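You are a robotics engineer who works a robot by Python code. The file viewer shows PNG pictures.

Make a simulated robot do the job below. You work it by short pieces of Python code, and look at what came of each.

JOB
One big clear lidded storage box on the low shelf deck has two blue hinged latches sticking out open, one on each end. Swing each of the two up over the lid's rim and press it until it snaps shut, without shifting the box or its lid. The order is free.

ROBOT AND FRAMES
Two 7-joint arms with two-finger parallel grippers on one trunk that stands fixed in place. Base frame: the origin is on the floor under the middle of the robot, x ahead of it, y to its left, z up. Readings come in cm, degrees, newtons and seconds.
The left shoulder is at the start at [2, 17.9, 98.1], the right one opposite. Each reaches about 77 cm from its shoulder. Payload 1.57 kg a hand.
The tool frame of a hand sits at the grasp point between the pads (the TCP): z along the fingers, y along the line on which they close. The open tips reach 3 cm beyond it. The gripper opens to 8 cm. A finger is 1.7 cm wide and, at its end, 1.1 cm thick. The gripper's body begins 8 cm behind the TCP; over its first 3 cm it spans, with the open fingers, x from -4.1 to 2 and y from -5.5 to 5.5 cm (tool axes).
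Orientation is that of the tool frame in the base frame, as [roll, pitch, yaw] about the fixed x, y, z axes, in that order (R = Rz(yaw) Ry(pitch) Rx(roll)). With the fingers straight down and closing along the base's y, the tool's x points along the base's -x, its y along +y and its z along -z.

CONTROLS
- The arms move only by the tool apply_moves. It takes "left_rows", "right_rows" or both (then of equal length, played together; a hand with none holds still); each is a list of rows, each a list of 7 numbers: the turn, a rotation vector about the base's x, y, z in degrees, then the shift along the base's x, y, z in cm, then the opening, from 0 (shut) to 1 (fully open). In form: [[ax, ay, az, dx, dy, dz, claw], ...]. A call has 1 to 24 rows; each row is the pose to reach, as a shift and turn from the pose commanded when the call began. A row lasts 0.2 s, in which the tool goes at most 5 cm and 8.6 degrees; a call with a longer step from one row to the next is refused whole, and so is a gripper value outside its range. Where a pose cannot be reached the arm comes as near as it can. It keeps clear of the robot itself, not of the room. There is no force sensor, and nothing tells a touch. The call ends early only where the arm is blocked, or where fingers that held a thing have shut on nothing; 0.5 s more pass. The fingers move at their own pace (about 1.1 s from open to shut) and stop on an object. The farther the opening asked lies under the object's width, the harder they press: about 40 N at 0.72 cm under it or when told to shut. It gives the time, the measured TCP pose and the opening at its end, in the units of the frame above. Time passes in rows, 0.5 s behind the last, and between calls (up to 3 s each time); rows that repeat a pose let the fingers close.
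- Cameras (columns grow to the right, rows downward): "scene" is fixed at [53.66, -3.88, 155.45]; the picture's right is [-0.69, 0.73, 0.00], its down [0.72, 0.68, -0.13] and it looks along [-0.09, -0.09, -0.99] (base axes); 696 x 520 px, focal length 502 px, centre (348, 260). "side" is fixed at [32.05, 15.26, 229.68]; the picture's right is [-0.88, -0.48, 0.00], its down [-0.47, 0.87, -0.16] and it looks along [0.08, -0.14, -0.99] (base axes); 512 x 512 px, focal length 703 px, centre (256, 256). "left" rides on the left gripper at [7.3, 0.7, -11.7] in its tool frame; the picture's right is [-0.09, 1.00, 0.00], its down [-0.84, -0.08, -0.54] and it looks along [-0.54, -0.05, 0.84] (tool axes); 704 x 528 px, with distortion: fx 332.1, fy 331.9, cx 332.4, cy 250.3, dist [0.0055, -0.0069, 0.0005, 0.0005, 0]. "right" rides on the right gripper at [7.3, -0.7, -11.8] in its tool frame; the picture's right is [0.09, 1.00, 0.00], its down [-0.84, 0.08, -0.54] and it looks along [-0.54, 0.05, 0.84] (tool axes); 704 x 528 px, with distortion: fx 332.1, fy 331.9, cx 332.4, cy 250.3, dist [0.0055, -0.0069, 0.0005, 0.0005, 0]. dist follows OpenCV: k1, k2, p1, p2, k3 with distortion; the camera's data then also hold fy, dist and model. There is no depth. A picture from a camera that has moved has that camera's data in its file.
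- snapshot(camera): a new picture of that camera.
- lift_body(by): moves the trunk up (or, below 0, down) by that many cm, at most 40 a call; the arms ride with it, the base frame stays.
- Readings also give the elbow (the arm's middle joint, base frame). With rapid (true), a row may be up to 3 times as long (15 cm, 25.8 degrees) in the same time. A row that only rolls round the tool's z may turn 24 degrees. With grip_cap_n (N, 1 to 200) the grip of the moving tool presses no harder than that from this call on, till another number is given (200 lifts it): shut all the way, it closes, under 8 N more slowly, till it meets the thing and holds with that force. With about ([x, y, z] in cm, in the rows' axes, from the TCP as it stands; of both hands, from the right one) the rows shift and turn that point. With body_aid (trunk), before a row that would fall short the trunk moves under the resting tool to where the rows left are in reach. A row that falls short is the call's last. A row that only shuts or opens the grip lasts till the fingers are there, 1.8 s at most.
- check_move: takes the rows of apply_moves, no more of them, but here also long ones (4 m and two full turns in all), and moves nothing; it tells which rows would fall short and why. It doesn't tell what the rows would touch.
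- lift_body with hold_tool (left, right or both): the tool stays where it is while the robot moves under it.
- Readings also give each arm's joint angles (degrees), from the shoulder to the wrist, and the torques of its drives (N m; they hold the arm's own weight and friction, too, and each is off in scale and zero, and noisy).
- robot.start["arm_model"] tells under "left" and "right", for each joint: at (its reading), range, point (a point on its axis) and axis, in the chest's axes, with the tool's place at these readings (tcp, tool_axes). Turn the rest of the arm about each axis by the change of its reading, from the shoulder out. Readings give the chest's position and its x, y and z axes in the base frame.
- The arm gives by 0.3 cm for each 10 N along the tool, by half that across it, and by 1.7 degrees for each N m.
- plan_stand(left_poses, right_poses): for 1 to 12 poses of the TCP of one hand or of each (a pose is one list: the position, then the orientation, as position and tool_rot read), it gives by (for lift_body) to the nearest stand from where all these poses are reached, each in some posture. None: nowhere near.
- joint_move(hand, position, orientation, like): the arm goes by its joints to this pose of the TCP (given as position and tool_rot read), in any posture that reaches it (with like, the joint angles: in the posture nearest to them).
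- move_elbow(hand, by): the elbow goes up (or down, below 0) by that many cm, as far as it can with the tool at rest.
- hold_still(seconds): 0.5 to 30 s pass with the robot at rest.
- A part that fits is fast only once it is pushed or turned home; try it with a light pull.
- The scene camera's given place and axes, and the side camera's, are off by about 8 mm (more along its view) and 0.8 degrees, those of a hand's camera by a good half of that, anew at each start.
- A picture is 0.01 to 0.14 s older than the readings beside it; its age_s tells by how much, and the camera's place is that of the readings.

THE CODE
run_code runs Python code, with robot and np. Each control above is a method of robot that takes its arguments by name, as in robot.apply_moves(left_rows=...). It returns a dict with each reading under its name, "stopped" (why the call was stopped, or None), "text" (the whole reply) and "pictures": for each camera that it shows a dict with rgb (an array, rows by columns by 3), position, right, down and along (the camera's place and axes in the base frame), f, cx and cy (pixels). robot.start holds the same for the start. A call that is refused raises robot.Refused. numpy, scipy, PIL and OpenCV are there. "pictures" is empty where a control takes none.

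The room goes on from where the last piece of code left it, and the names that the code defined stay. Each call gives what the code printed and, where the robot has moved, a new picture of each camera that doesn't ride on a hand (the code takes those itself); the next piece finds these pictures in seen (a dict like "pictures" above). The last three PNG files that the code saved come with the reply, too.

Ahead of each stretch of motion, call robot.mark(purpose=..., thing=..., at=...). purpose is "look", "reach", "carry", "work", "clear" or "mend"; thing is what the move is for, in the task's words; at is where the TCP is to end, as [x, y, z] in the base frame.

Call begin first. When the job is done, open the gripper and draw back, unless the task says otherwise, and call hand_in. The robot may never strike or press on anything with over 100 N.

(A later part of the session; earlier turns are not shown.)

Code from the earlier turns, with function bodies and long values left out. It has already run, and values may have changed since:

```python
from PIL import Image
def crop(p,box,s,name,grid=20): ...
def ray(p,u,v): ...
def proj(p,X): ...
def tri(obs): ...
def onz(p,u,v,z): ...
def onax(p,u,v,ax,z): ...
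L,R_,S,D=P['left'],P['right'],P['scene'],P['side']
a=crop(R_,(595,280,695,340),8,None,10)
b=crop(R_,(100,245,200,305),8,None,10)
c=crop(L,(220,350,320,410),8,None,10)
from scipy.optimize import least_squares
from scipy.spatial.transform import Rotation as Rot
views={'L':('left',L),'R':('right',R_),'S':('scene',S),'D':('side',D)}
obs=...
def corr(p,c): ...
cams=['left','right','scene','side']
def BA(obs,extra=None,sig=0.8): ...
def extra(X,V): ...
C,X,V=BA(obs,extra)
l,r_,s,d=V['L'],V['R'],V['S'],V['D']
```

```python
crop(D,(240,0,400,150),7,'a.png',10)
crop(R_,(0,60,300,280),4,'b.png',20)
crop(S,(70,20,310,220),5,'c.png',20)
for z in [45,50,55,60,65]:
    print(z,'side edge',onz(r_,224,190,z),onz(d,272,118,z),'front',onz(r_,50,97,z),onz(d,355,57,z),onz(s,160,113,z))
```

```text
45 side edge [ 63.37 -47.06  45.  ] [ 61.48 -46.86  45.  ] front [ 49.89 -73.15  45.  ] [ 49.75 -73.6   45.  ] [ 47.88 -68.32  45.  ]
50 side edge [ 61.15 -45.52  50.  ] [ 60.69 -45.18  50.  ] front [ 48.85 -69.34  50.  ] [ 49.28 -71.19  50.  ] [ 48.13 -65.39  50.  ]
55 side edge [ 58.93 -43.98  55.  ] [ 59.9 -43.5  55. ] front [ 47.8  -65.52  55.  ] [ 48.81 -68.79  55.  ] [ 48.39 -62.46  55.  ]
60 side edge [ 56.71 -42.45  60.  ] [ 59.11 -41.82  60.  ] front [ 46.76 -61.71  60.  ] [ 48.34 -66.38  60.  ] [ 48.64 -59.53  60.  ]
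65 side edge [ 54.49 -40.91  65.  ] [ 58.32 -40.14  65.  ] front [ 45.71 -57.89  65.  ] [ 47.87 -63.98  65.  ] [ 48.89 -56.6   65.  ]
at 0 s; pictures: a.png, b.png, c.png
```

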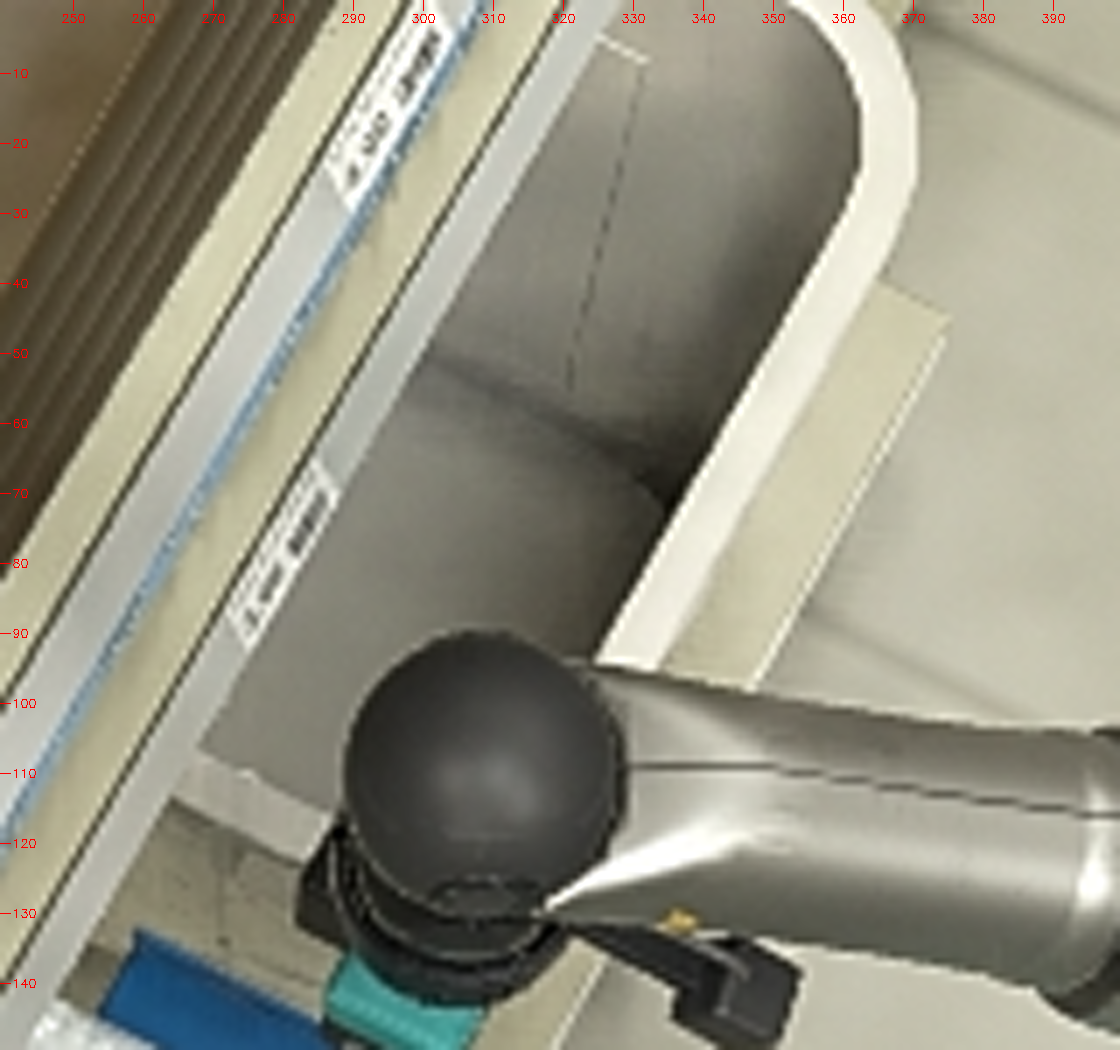

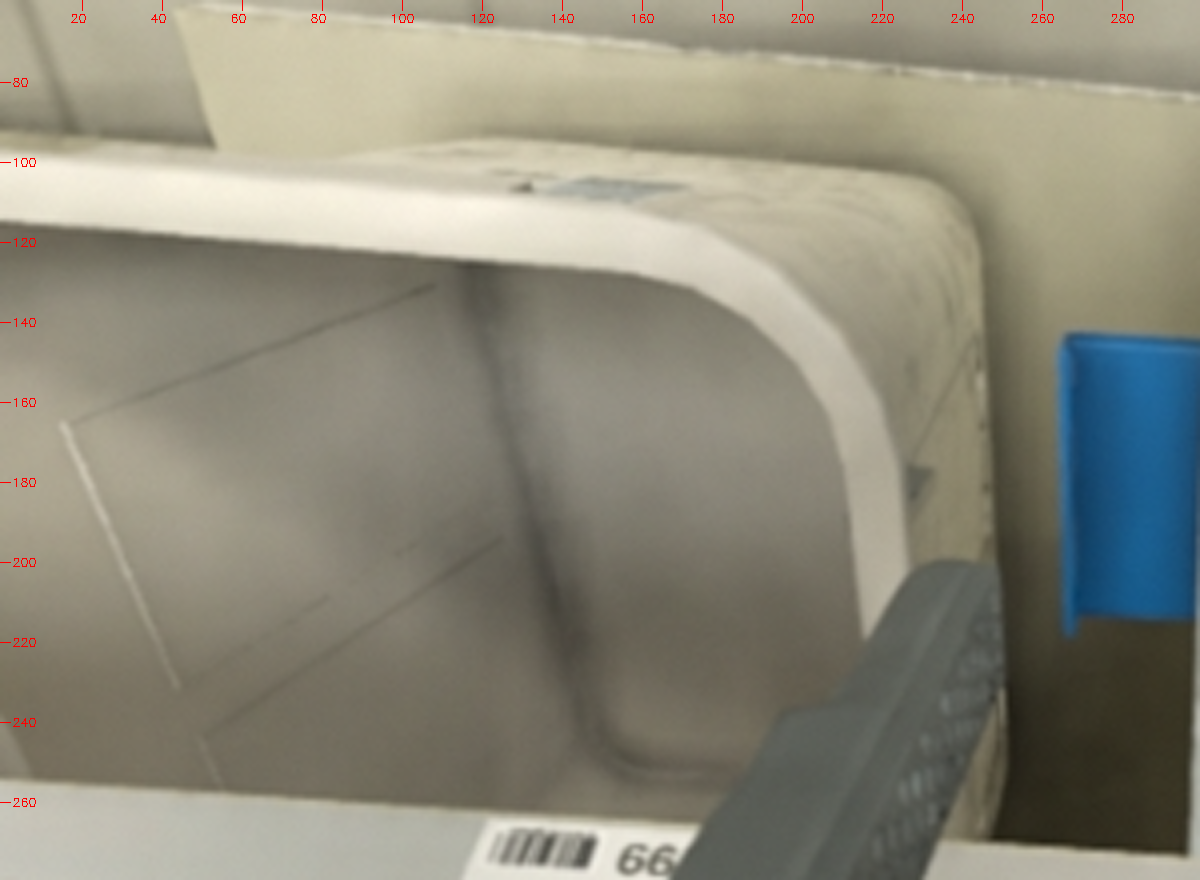

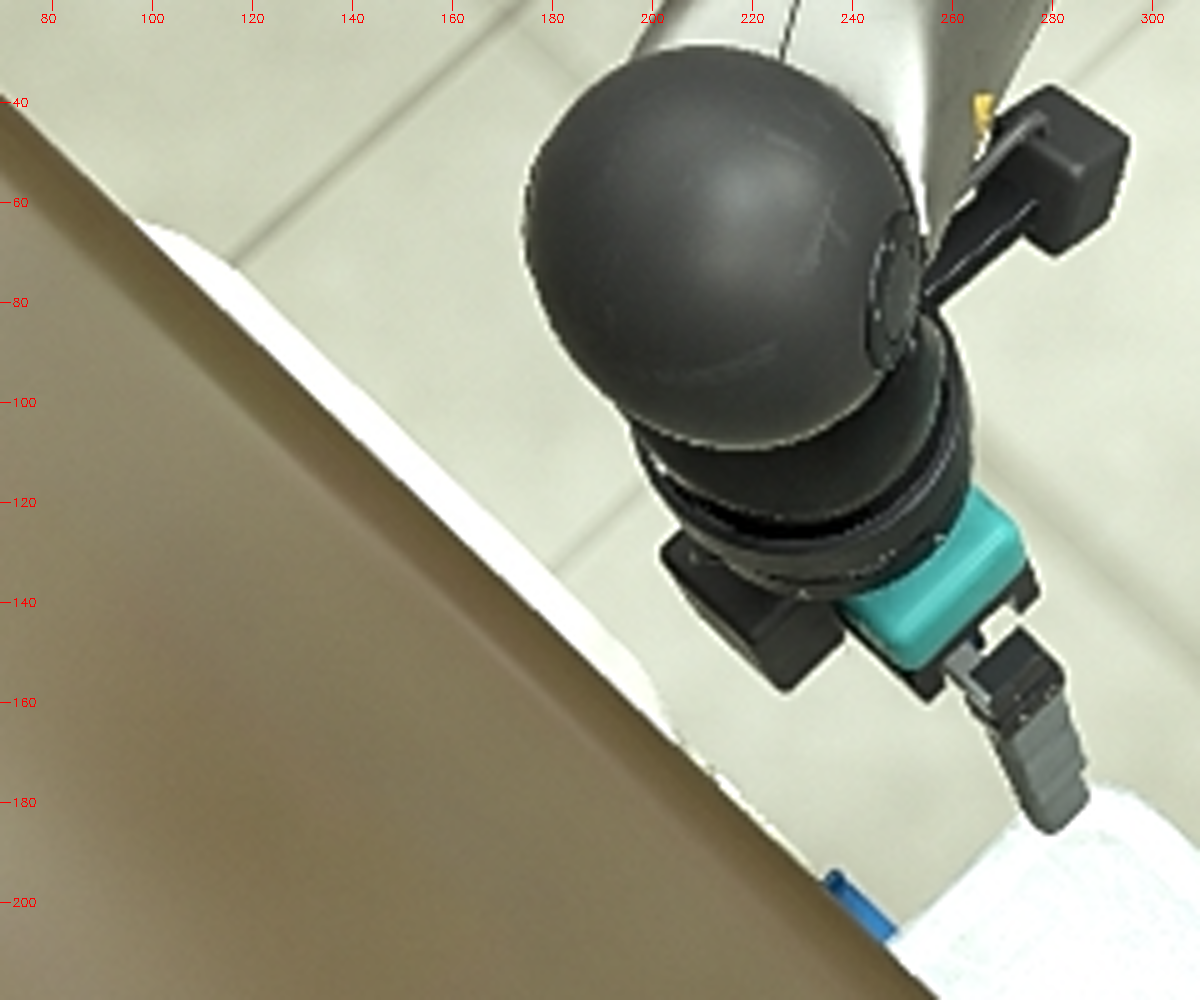

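```python
def Rof(rpy): return Rot.from_euler('xyz',rpy,degrees=True)
def toolR(yaw,down):
    return Rot.from_euler('z',yaw,degrees=True)*Rot.from_euler('y',-(90-down),degrees=True)*Rof([180,0,180])
cmd={h:(np.array(robot.start[h+'_position'],float),Rof(robot.start[h+'_tool_rot'])) for h in ['left','right']}
RT={'left':toolR(-33,22),'right':toolR(31,24)}
def tcp_from_tip(h,tip): return np.array(tip,float)-3*RT[h].as_matrix()[:,2]
def row(h,p,Rr,g):
    p0,R0=cmd[h]
    return list(np.degrees((Rr*R0.inv()).as_rotvec()))+list(np.array(p)-p0)+[g]
def line(h,p1,R1,n,g0,g1,bulge=(0,0,0)):
    p0,R0=cmd[h];rv=(R1*R0.inv()).as_rotvec();out=[]
    for i in range(1,n+1):
        t=i/n;s_=0.5*t+0.5*(3*t*t-2*t**3)
        out.append((p0+(p1-p0)*s_+np.array(bulge)*4*s_*(1-s_),Rot.from_rotvec(rv*s_)*R0,g0+(g1-g0)*min(1,t*1.5)))
    return out
pre={'left':tcp_from_tip('left',[51,29,58]),'right':tcp_from_tip('right',[51,-41.5,58])}
paths={h:line(h,pre[h],RT[h],14,1,0,(-1.5,1 if h=='left' else -1,0)) for h in cmd}
rows={h:[row(h,*q) for q in paths[h]] for h in cmd}
ext={'left':[[54.5,24,56.5],[54.5,24.5,59],[54.5,23,62],[54.5,20,63]],'right':[[54.5,-36.5,56.5],[54.5,-37,59],[54.5,-35.5,62],[54.5,-32.5,63]]}
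rr={h:rows[h]+[row(h,tcp_from_tip(h,t),RT[h],0) for t in ext[h]] for h in cmd}
print(robot.check_move(left_rows=rr['left'],right_rows=rr['right'])['text'])
for h in cmd:
    sh=np.array([2,17.9 if h=='left' else -17.9,98.1])
    print(h,RT[h].as_matrix().round(2),[np.linalg.norm(np.array(t)-24*RT[h].as_matrix()[:,2]-sh).round(1) for t in ext[h]])
```

```text
right hand would fall short: row 7, 8, 9, 10, 11, 12, 13, 14, 15, 16, 17, 18 (row 7: joint 7 at its end (1 is at the shoulder); short by 2.1 cm and 4.0 degrees; another posture of the arm reaches the last pose; with body_aid the robot looks for a place from which the rows are in reach)
left [[-0.31  0.54  0.78]
 [ 0.2   0.84 -0.5 ]
 [-0.93  0.   -0.37]] [np.float64(50.4), np.float64(49.0), np.float64(46.7), np.float64(45.0)]
right [[-0.35 -0.52  0.78]
 [-0.21  0.86  0.47]
 [-0.91  0.   -0.41]] [np.float64(55.2), np.float64(54.0), np.float64(51.6), np.float64(49.5)]
at 0 s; pictures: scene, side
```

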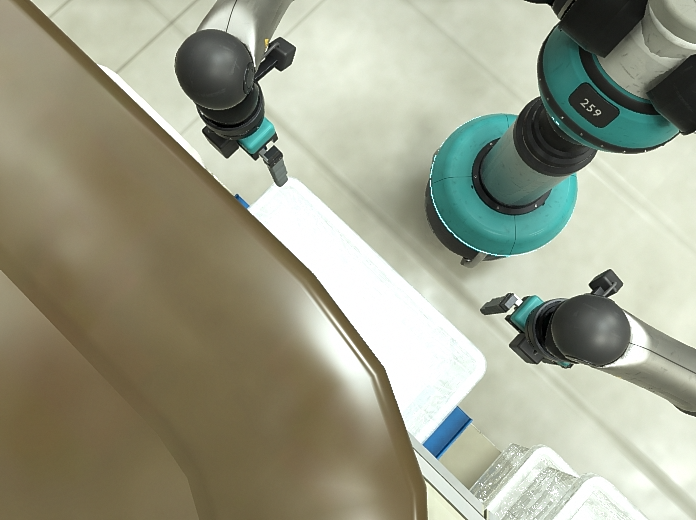

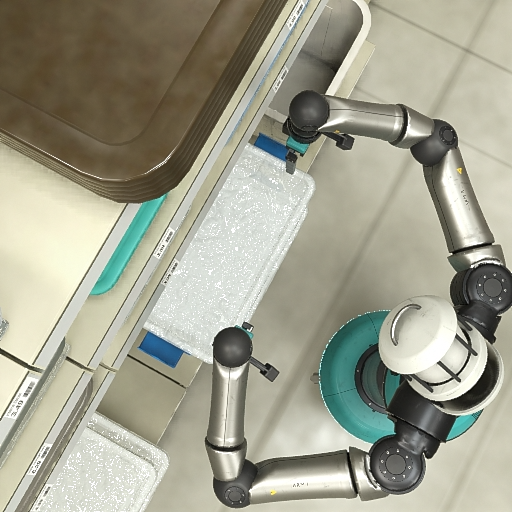

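```python
AM=robot.start['arm_model'];chest=np.array(robot.start['chest position'])
def fk(h,q):
    m=AM[h];Rr=np.eye(3);t=np.zeros(3);pts=[]
    for i in range(7):
        p=np.array(m['point'][i]);a=np.array(m['axis'][i]);a=a/np.linalg.norm(a)
        pts.append(Rr@p+t+chest)
        Ri=Rot.from_rotvec(a*np.radians(q[i]-m['at'][i])).as_matrix()
        t=Rr@(p-Ri@p)+t;Rr=Rr@Ri
    return Rr@np.array(m['tcp'])+t+chest,Rot.from_matrix(Rr@np.array(m['tool_axes']).T),pts
def follow(h,q,poses):
    lo,hi=np.array(AM[h]['range']).T;q=np.clip(np.array(q,float),lo+.01,hi-.01);out=[]
    for p,Rr,*_ in poses:
        q0=q.copy()
        def f(x):
            a,b,_=fk(h,x);return np.concatenate([a-p,np.degrees((b*Rr.inv()).as_rotvec())*.5,(x-q0)*.01])
        s_=least_squares(f,q0,bounds=(lo,hi));q=s_.x;out.append((q.round(0),np.linalg.norm(s_.fun[:6]).round(2),fk(h,q)[2][3].round(0)))
    return out
def toolR(yaw,down,roll=0):
    return Rot.from_euler('z',yaw,degrees=True)*Rot.from_euler('y',-(90-down),degrees=True)*Rof([180,0,180])*Rot.from_euler('z',roll,degrees=True)
for h,yaw,dn,rolls in [('left',-33,22,[0,45,90]),('right',31,24,[0,-45,-60,-90,45])]:
  for roll in rolls:
    RT[h]=toolR(yaw,dn,roll)
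    ps=line(h,pre[h],RT[h],18,1,0,(-1.5,1 if h=='left' else -1,0))+[(tcp_from_tip(h,t),RT[h],0) for t in ext[h]]
    o=follow(h,robot.start[h+'_joint angles'],ps)
    print(h,roll,'turn',np.degrees((RT[h]*cmd[h][1].inv()).magnitude()).round(),'toolx',RT[h].as_matrix()[:,0].round(2))
    for k in [5,11,17,18,21]: print('   ',*o[k])
    print(robot.check_move(**{h+'_rows':[row(h,*q) for q in ps]})['text'])
```

```text
left 0 turn 75.0 toolx [-0.31  0.2  -0.93]
    [ 59.  63. -57. 125.  70. -85.  48.] 0.01 [16. 43. 92.]
    [ 36.  76. -64. 110.  53. -22.  26.] 0.01 [ 9. 46. 91.]
    [ 49.  61. -98.  70.  44.  30.  28.] 0.01 [14. 42. 87.]
    [ 49.  52. -95.  65.  46.  26.  26.] 0.0 [17. 39. 85.]
    [ 46.  59. -80.  85.  51.   8.  17.] 0.03 [15. 41. 86.]
every row is in reach
left 45 turn 100.0 toolx [ 0.16  0.74 -0.66]
    [ 63.  61. -61. 127.  64. -89.  40.] 0.0 [17. 42. 92.]
    [ 39.  76. -70. 114.  27. -25.  19.] 0.01 [ 9. 46. 91.]
    [ 27.  59. -62.  70.   8.  25.   6.] 0.01 [11. 42. 84.]
    [ 32.  50. -65.  65.   5.  21.   7.] 0.01 [14. 39. 81.]
    [ 37.  57. -67.  85.   6.   5.  11.] 0.0 [14. 41. 84.]
every row is in reach
left 90 turn 133.0 toolx [0.54 0.84 0.  ]
    [ 67.  58. -67. 129.  59. -95.  33.] 0.0 [19. 41. 92.]
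    [ 45.  76. -80. 117.   6. -32.   7.] 0.01 [ 9. 46. 91.]
    [ 13.  52. -34.  70. -31.  28. -14.] 0.01 [ 9. 40. 80.]
    [ 21.  44. -41.  65. -35.  23. -12.] 0.01 [12. 37. 78.]
    [ 31.  56. -58.  85. -35.   6.   4.] 0.02 [13. 41. 83.]
every row is in reach
right 0 turn 72.0 toolx [-0.35 -0.21 -0.91]
    [  75.   72.  -66.   99.  -95.   80. -163.] 0.0 [ 13. -45.  96.]
    [ 111.   78. -147.   98.  -98.    6. -172.] 3.78 [ 10. -46.  99.]
    [  57.   53. -124.   34. -132.  -57. -132.] 0.03 [ 17. -40.  86.]
    [  57.   47. -122.   34. -130.  -50. -134.] 0.0 [ 19. -38.  85.]
    [  72.   62. -121.   68. -132.  -31. -143.] 0.01 [ 17. -42.  92.]
right hand would fall short: row 9, 10, 11, 12, 13, 14, 15, 16, 17, 18, 19, 20, 21, 22 (row 9: joint 7 at its end (1 is at the shoulder); short by 2.1 cm and 4.0 degrees; another posture of the arm reaches the last pose; with body_aid the robot looks for a place from which the rows are in reach)
right -45 turn 97.0 toolx [ 0.12 -0.75 -0.65]
    [  77.   72.  -68.  103. -101.   81. -170.] 0.0 [ 13. -45.  96.]
    [ 108.   77. -147.   95. -131.    1. -172.] 1.73 [ 10. -46.  98.]
    [  48.   55. -100.   34. -152.  -53. -172.] 0.02 [ 16. -40.  85.]
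    [  48.   49.  -95.   34. -155.  -46. -172.] 0.01 [ 18. -38.  84.]
    [  54.   64.  -92.   68. -159.  -26. -172.] 0.01 [ 14. -43.  89.]
right hand would fall short: row 8, 9, 10, 11, 12, 13, 14, 15, 16, 17, 18, 19, 20, 21, 22 (row 8: joint 3, 7 at its end (1 is at the shoulder); short by 2.3 cm and 6.0 degrees; another posture of the arm reaches the last pose; with body_aid the robot looks for a place from which the rows are in reach)
right -60 turn 108.0 toolx [ 0.27 -0.85 -0.46]
    [  80.   72.  -73.  105. -103.   80. -172.] 0.03 [ 13. -45.  97.]
    [ 109.   78. -147.   96. -142.    1. -172.] 0.99 [ 10. -46.  98.]
    [  47.   41.  -95.    2. -164.  -69. -172.] 2.49 [ 19. -35.  82.]
    [  49.   34.  -96.    2. -164.  -63. -172.] 2.5 [ 21. -32.  81.]
    [  53.   34.  -97.    2. -164.  -67. -172.] 5.53 [ 23. -32.  82.]
right hand would fall short: row 7, 8, 9, 10, 11, 12, 13, 14, 15, 16, 17, 18, 19, 20, 21, 22 (row 7: joint 7 at its end (1 is at the shoulder); short by 1.7 cm and 5.0 degrees; another posture of the arm reaches the last pose; with body_aid the robot looks for a place from which the rows are in reach)
right -90 turn 131.0 toolx [ 0.52 -0.86 -0.  ]
    [ 114.   71. -114.  108. -102.   72. -172.] 0.42 [ 14. -45. 102.]
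    [ 110.   79. -147.   98. -164.    6. -172.] 0.25 [  9. -46.  98.]
    [  60.   39. -120.    2. -164.  -65. -172.] 13.07 [ 22. -34.  85.]
    [  60.   32. -122.    2. -164.  -58. -172.] 12.25 [ 24. -31.  84.]
    [  65.   32. -123.    2. -164.  -63. -172.] 11.69 [ 25. -31.  86.]
right hand would fall short: row 7, 8, 9, 10, 11, 12, 13, 14, 15, 16, 17, 18, 19, 20, 21, 22 (row 7: joint 3, 7 at its end (1 is at the shoulder); short by 1.8 cm and 6.0 degrees; another posture of the arm reaches the last pose; with body_aid the robot looks for a place from which the rows are in reach)
right 45 turn 67.0 toolx [-0.61  0.46 -0.65]
    [  74.   71.  -65.   94.  -89.   82. -155.] 0.0 [ 14. -45.  96.]
    [   8.   67.  -13.   90.  -90.   47. -172.] 2.87 [  6. -45.  87.]
    [   5.   61.  -24.   84.  -90.   16. -172.] 10.08 [  6. -43.  83.]
    [  17.   57.  -38.   79.  -90.   13. -172.] 8.63 [  9. -41.  82.]
    [  15.   58.  -28.   86.  -90.   21. -172.] 5.05 [  9. -42.  83.]
right hand would fall short: row 11, 12, 13, 14, 15, 16, 17, 18, 19, 20, 21, 22 (row 11: joint 7 at its end (1 is at the shoulder); short by 2.0 cm and 4.0 degrees; another posture of the arm reaches the last pose; with body_aid the robot looks for a place from which the rows are in reach)
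at 0 s; pictures: scene, side
```

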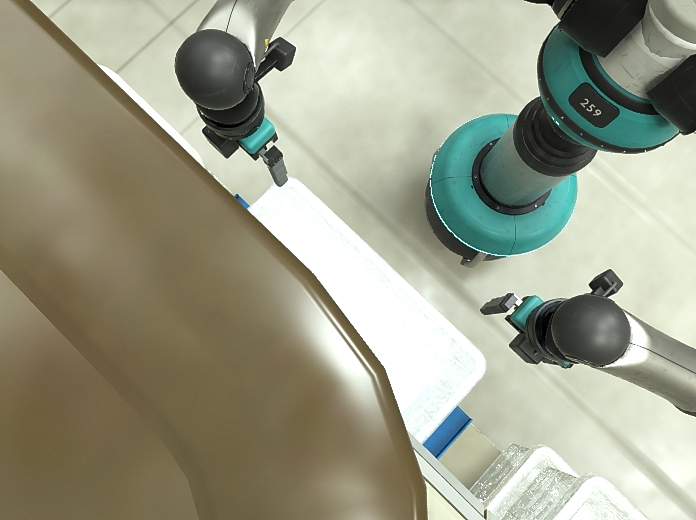

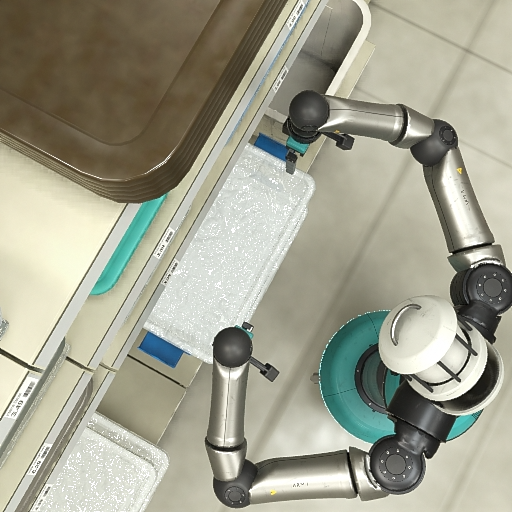

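```python
def smoothpath(h,q0,p1,R1,qguess,n=16,bulge=(0,0,0)):
    lo,hi=np.array(AM[h]['range']).T;q0=np.clip(np.array(q0,float),lo+.05,hi-.05)
    p0=cmd[h][0];ts=np.arange(1,n+1)/n;ss=.6*ts+.4*(3*ts**2-2*ts**3)
    pl=[p0+(p1-p0)*s_+np.array(bulge)*4*s_*(1-s_) for s_ in ss]
    Q0=np.array([q0+(np.array(qguess)-q0)*s_ for s_ in ss])
    def f(x):
        Q=x.reshape(n,7);r=[];Rp=cmd[h][1]
        for i in range(n):
            a,b,_=fk(h,Q[i]);r.append((a-pl[i])*(30 if i==n-1 else 3))
            r.append(np.degrees((b*Rp.inv()).as_rotvec())*1.5);Rp=b
        r.append(np.degrees((b*R1.inv()).as_rotvec())*20)
        QQ=np.vstack([q0,Q]);r.append(np.diff(QQ,axis=0).ravel());r.append(np.diff(QQ,2,axis=0).ravel()*1.5)
        return np.concatenate(r)
    s_=least_squares(f,Q0.ravel(),bounds=(np.tile(lo,n),np.tile(hi,n)),max_nfev=25)
    Q=s_.x.reshape(n,7)
    ps=[(fk(h,q)[0],fk(h,q)[1],max(0,1-1.6*(i+1)/n)) for i,q in enumerate(Q)]
    ps[-1]=(p1,R1,0)
    return ps,Q
RT={'left':toolR(-40,22),'right':toolR(31,22)}
pre={'left':tcp_from_tip('left',[50.5,28.5,58.5]),'right':tcp_from_tip('right',[50,-41,58.5])}
gs={'left':[49,61,-98,70,44,30,28],'right':[57,53,-100,40,-120,-57,-132]}
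for h in cmd:
    ps,Q=smoothpath(h,robot.start[h+'_joint angles'],pre[h],RT[h],gs[h],14,(-1,1.5 if h=='left' else -1.5,0))
    paths[h]=ps
    pp=ps+[(tcp_from_tip(h,t),RT[h],0) for t in ext[h]]
    o=follow(h,robot.start[h+'_joint angles'],pp)
    for k in range(len(pp)): print(h,'tip',(pp[k][0]+pp[k][1].apply([0,0,3])).round(1),'cam',(pp[k][0]+pp[k][1].apply([7.3,0,-11.7])).round(0),*o[k])
    r=robot.check_move(**{h+'_rows':[row(h,*q) for q in pp]});print(r['text'],r.keys())
```

```text
left tip [38.5 14.8 80.1] cam [30. 16. 94.] [  74.   45.  -57.  115.   84. -110.   63.] 0.0 [24. 37. 93.]
left tip [39.3 16.  78.6] cam [30. 17. 92.] [  70.   51.  -56.  118.   80. -103.   58.] 0.0 [22. 39. 93.]
left tip [40.1 17.2 77. ] cam [29. 19. 89.] [ 65.  56. -56. 121.  76. -96.  54.] 0.0 [19. 41. 92.]
left tip [40.9 18.6 75.2] cam [29. 21. 87.] [ 61.  61. -56. 123.  72. -87.  50.] 0.01 [17. 42. 92.]
left tip [41.9 19.9 73.3] cam [30. 23. 84.] [ 55.  66. -56. 124.  68. -77.  45.] 0.01 [14. 44. 92.]
left tip [43.  21.3 71.4] cam [30. 25. 81.] [ 50.  70. -57. 123.  64. -65.  41.] 0.01 [12. 45. 92.]
left tip [44.1 22.6 69.4] cam [30. 27. 77.] [ 45.  73. -58. 121.  61. -53.  38.] 0.01 [11. 45. 92.]
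left tip [45.3 23.9 67.4] cam [31. 29. 74.] [ 41.  75. -60. 117.  57. -41.  34.] 0.01 [10. 45. 92.]
left tip [46.4 25.  65.4] cam [32. 31. 71.] [ 37.  75. -62. 111.  56. -29.  29.] 0.01 [ 9. 46. 91.]
left tip [47.5 26.  63.6] cam [33. 33. 67.] [ 36.  74. -65. 105.  59. -16.  20.] 0.02 [ 9. 45. 90.]
left tip [48.5 26.9 61.9] cam [34. 34. 64.] [ 56.  73. -95.  97.  56.   1.  23.] 0.14 [11. 45. 92.]
left tip [49.4 27.6 60.5] cam [35. 36. 61.] [  60.   69. -105.   87.   47.   15.   31.] 0.03 [13. 44. 91.]
left tip [50.1 28.1 59.3] cam [37. 38. 59.] [  59.   64. -108.   76.   42.   27.   33.] 0.01 [14. 43. 90.]
left tip [50.5 28.5 58.5] cam [38. 39. 57.] [  57.   59. -109.   64.   39.   39.   35.] 0.01 [16. 42. 88.]
left tip [54.5 24.  56.5] cam [42. 35. 55.] [  56.   48. -108.   55.   40.   37.   36.] 0.01 [19. 38. 85.]
left tip [54.5 24.5 59. ] cam [42. 35. 58.] [  60.   53. -109.   62.   39.   34.   37.] 0.01 [19. 40. 87.]
left tip [54.5 23.  62. ] cam [42. 34. 61.] [  64.   57. -108.   72.   39.   27.   36.] 0.01 [18. 41. 89.]
left tip [54.5 20.  63. ] cam [42. 31. 62.] [  63.   57. -104.   79.   42.   20.   32.] 0.01 [18. 41. 89.]
every row is in reach dict_keys(['stopped', 'text', 'every row is in reach', 'pictures'])
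right tip [ 46.  -29.6  85.6] cam [ 37. -30.  99.] [  90.   55.  -67.   86.  -94.  108. -151.] 0.01 [ 21. -40.  99.]
right tip [ 46.4 -30.7  83.8] cam [ 36. -31.  97.] [  86.   61.  -66.   93.  -96.  100. -151.] 0.01 [ 19. -42.  98.]
right tip [ 46.7 -31.9  81.8] cam [ 35. -33.  94.] [  81.   67.  -66.   99.  -98.   91. -152.] 0.01 [ 16. -44.  97.]
right tip [ 47.  -33.1  79.5] cam [ 35. -34.  90.] [  77.   72.  -67.  103. -101.   80. -153.] 0.01 [ 13. -45.  97.]
right tip [ 47.4 -34.3  77.2] cam [ 34. -35.  87.] [  72.   77.  -69.  106. -104.   68. -153.] 0.01 [ 11. -46.  96.]
right tip [ 47.8 -35.5  74.7] cam [ 34. -37.  83.] [  67.   81.  -71.  107. -108.   55. -154.] 0.01 [  9. -46.  96.]
right tip [ 48.3 -36.7  72.2] cam [ 33. -38.  79.] [  62.   83.  -74.  106. -112.   42. -153.] 0.01 [  8. -46.  96.]
right tip [ 48.7 -37.8  69.7] cam [ 33. -40.  75.] [  57.   84.  -77.  104. -116.   28. -153.] 0.01 [  7. -47.  96.]
right tip [ 49.1 -38.7  67.3] cam [ 33. -41.  71.] [  53.   83.  -80.   99. -119.   14. -154.] 0.01 [  7. -46.  95.]
right tip [ 49.5 -39.5  64.9] cam [ 34. -43.  67.] [  60.   81.  -95.   92. -121.   -0. -155.] 0.13 [  8. -46.  94.]
right tip [ 49.8 -40.2  62.8] cam [ 34. -45.  64.] [  61.   77. -104.   82. -130.  -15. -146.] 0.03 [ 10. -46.  93.]
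right tip [ 50.  -40.7  60.9] cam [ 35. -46.  61.] [  58.   71. -107.   70. -134.  -28. -142.] 0.01 [ 12. -45.  91.]
right tip [ 50.1 -41.   59.5] cam [ 35. -48.  59.] [  55.   65. -109.   57. -137.  -40. -139.] 0.02 [ 13. -43.  89.]
right tip [ 50.  -41.   58.5] cam [ 36. -49.  57.] [  52.   58. -110.   41. -140.  -54. -134.] 0.03 [ 15. -41.  86.]
right tip [ 54.5 -36.5  56.5] cam [ 40. -45.  55.] [  52.   47. -110.   30. -139.  -51. -132.] 0.02 [ 19. -37.  84.]
right tip [ 54.5 -37.   59. ] cam [ 40. -45.  58.] [  56.   53. -111.   41. -140.  -47. -133.] 0.02 [ 18. -40.  86.]
right tip [ 54.5 -35.5  62. ] cam [ 40. -44.  61.] [  62.   60. -110.   57. -142.  -39. -135.] 0.02 [ 16. -42.  89.]
right tip [ 54.5 -32.5  63. ] cam [ 40. -41.  62.] [  63.   63. -108.   67. -140.  -31. -140.] 0.01 [ 16. -43.  90.]
every row is in reach dict_keys(['stopped', 'text', 'every row is in reach', 'pictures'])
at 0 s; pictures: scene, side
```

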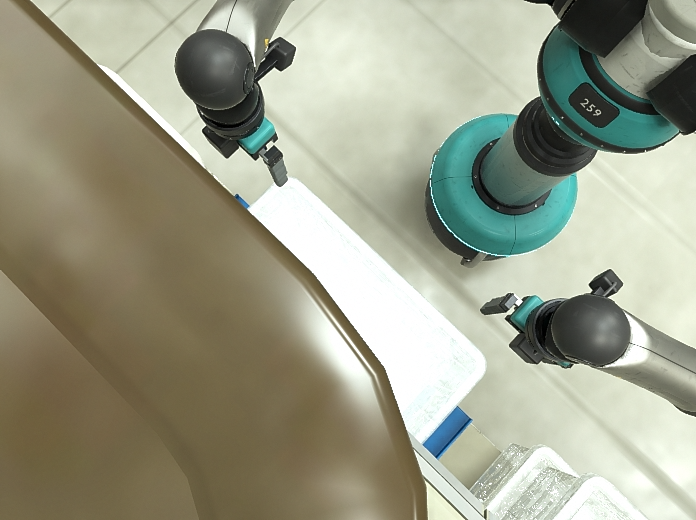

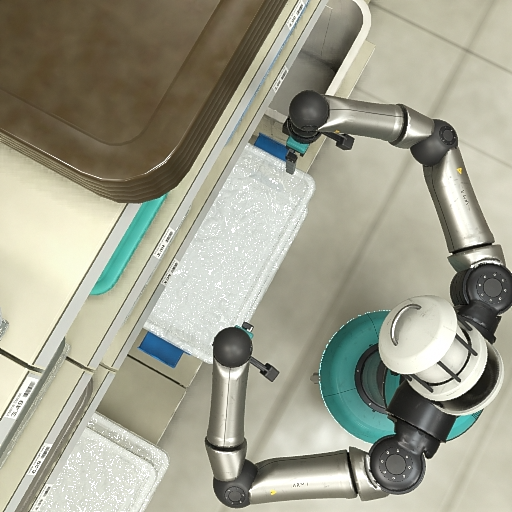

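```python
def go(paths):
    kw={h+'_rows':[[float(v) for v in row(h,*q)] for q in paths[h]] for h in paths}
    r=robot.apply_moves(**kw)
    for h in paths: cmd[h]=(np.array(paths[h][-1][0]),paths[h][-1][1])
    print(r['text']);return r
def hands(tag):
    out={}
    for c in ['left','right']:
        out[c]=robot.snapshot(camera=c)['pictures'][c]
        Image.fromarray(out[c]['rgb']).save(f'{c}{tag}.png')
    return out
ck=robot.check_move(**{h+'_rows':[row(h,*q) for q in paths[h]] for h in paths});print(ck['text'])
if 'every row is in reach' in ck['text']:
    robot.mark(purpose='reach',thing='the two blue latches',at=[float(v) for v in pre['right']])
    r1=go(paths)
    H1=hands(1)
```

```text
every row is in reach
clock: 4.0
left_position: [48.33, 30.3, 59.67]
left_tool_rot: [-179.3, 68.0, 140.6]
left_width: 0.01
left_joint angles: [65.8, 56.6, -126.0, 63.6, 52.0, 43.6, 29.8]
left_joint torques: [8.22, 2.43, 5.12, -1.36, 0.45, 0.71, -0.03]
left_elbow: [17.78, 40.9, 89.37]
right_position: [47.49, -42.39, 59.62]
right_tool_rot: [179.9, 68.0, -148.8]
right_width: 0.0
right_joint angles: [57.0, 57.0, -122.2, 41.2, -130.5, -55.5, -137.1]
right_joint torques: [10.29, 8.12, 1.55, -2.51, 0.6, -0.56, -0.02]
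right_elbow: [16.02, -41.08, 87.09]
left joints allow a turn about the tool's z of: [260.0, -150.0]
right joints allow a turn about the tool's z of: [310.0, -40.0]
trunk travel left (down, up): [-3.4, 53.6]
chest position: [0.02, 0.05, 98.08]
chest axes: [[1.0, 0.0, -0.0001], [0.0, 1.0, 0.0], [0.0001, 0.0, 1.0]]
at 4 s; pictures: scene, side, left1.png, right1.png
```

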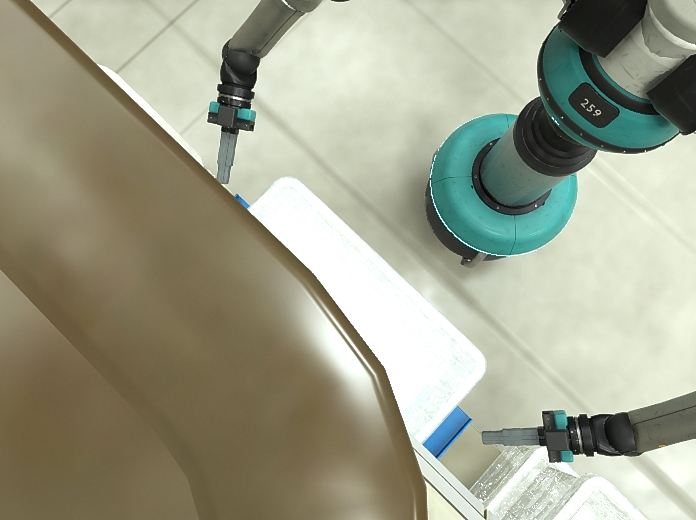

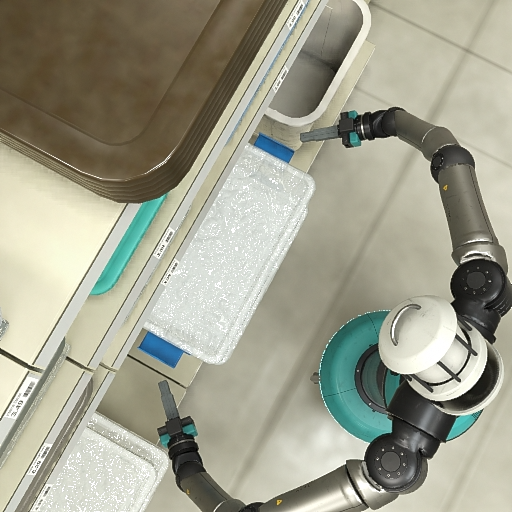

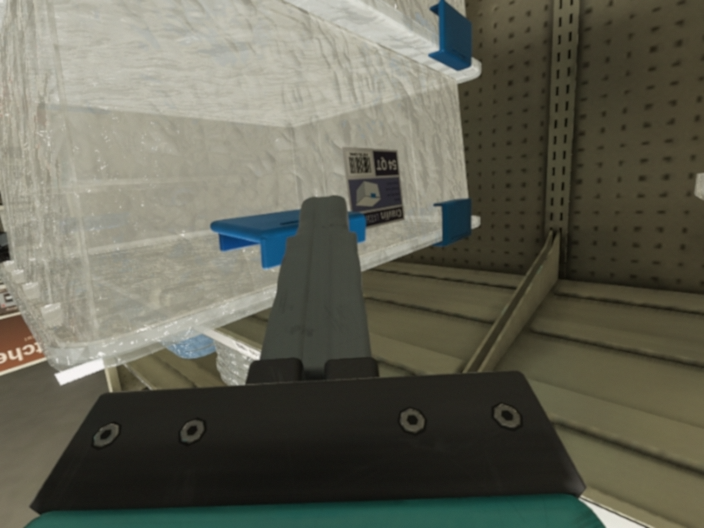

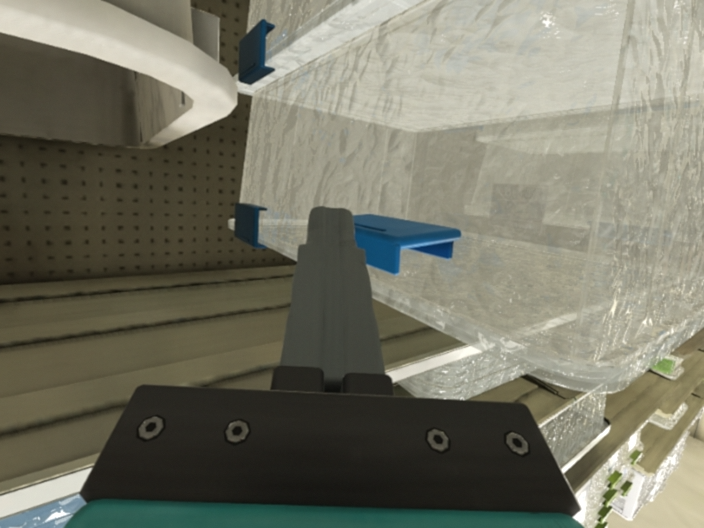

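```python
S1=dict(seen)
a=crop(H1['left'],(195,185,495,305),5,None,10)
b=crop(H1['right'],(200,185,500,305),5,None,10)
Image.fromarray(np.vstack([a,b])).save('a.png')
a=crop(H1['left'],(200,200,320,280),11,None,10)
b=crop(H1['right'],(350,200,470,280),11,None,10)
Image.fromarray(np.vstack([a,b])).save('b.png')
a=crop(S1['side'],(120,320,200,400),8,None,10)
b=crop(S1['side'],(245,110,325,190),8,None,10)
c=crop(S1['scene'],(420,390,500,470),8,None,10)
e=crop(S1['scene'],(200,150,280,230),8,None,10)
Image.fromarray(np.vstack([np.hstack([a,b]),np.hstack([c,e])])).save('c.png')
for h in H1: print({k:v for k,v in H1[h].items() if k!='rgb'})
```

```text
{'position': array([38.32, 39.6 , 57.02]), 'right': array([0.6674, 0.7401, 0.0828]), 'down': array([-0.1923,  0.0637,  0.9793]), 'along': array([ 0.7195, -0.6694,  0.1849]), 'f': 332.1, 'cx': 332.4, 'cy': 250.3, 'fy': 331.9, 'dist': array([ 0.0055, -0.0069,  0.0005,  0.0005,  0.    ]), 'model': 'radial', 'age_s': 0.037}
{'position': array([ 36.37, -50.09,  57.36]), 'right': array([-0.5432,  0.8351, -0.0865]), 'down': array([-0.201 , -0.0293,  0.9792]), 'along': array([0.8151, 0.5493, 0.1838]), 'f': 332.1, 'cx': 332.4, 'cy': 250.3, 'fy': 331.9, 'dist': array([ 0.0055, -0.0069,  0.0005,  0.0005,  0.    ]), 'model': 'radial', 'age_s': 0.042}
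at 4 s; pictures: a.png, b.png, c.png
```

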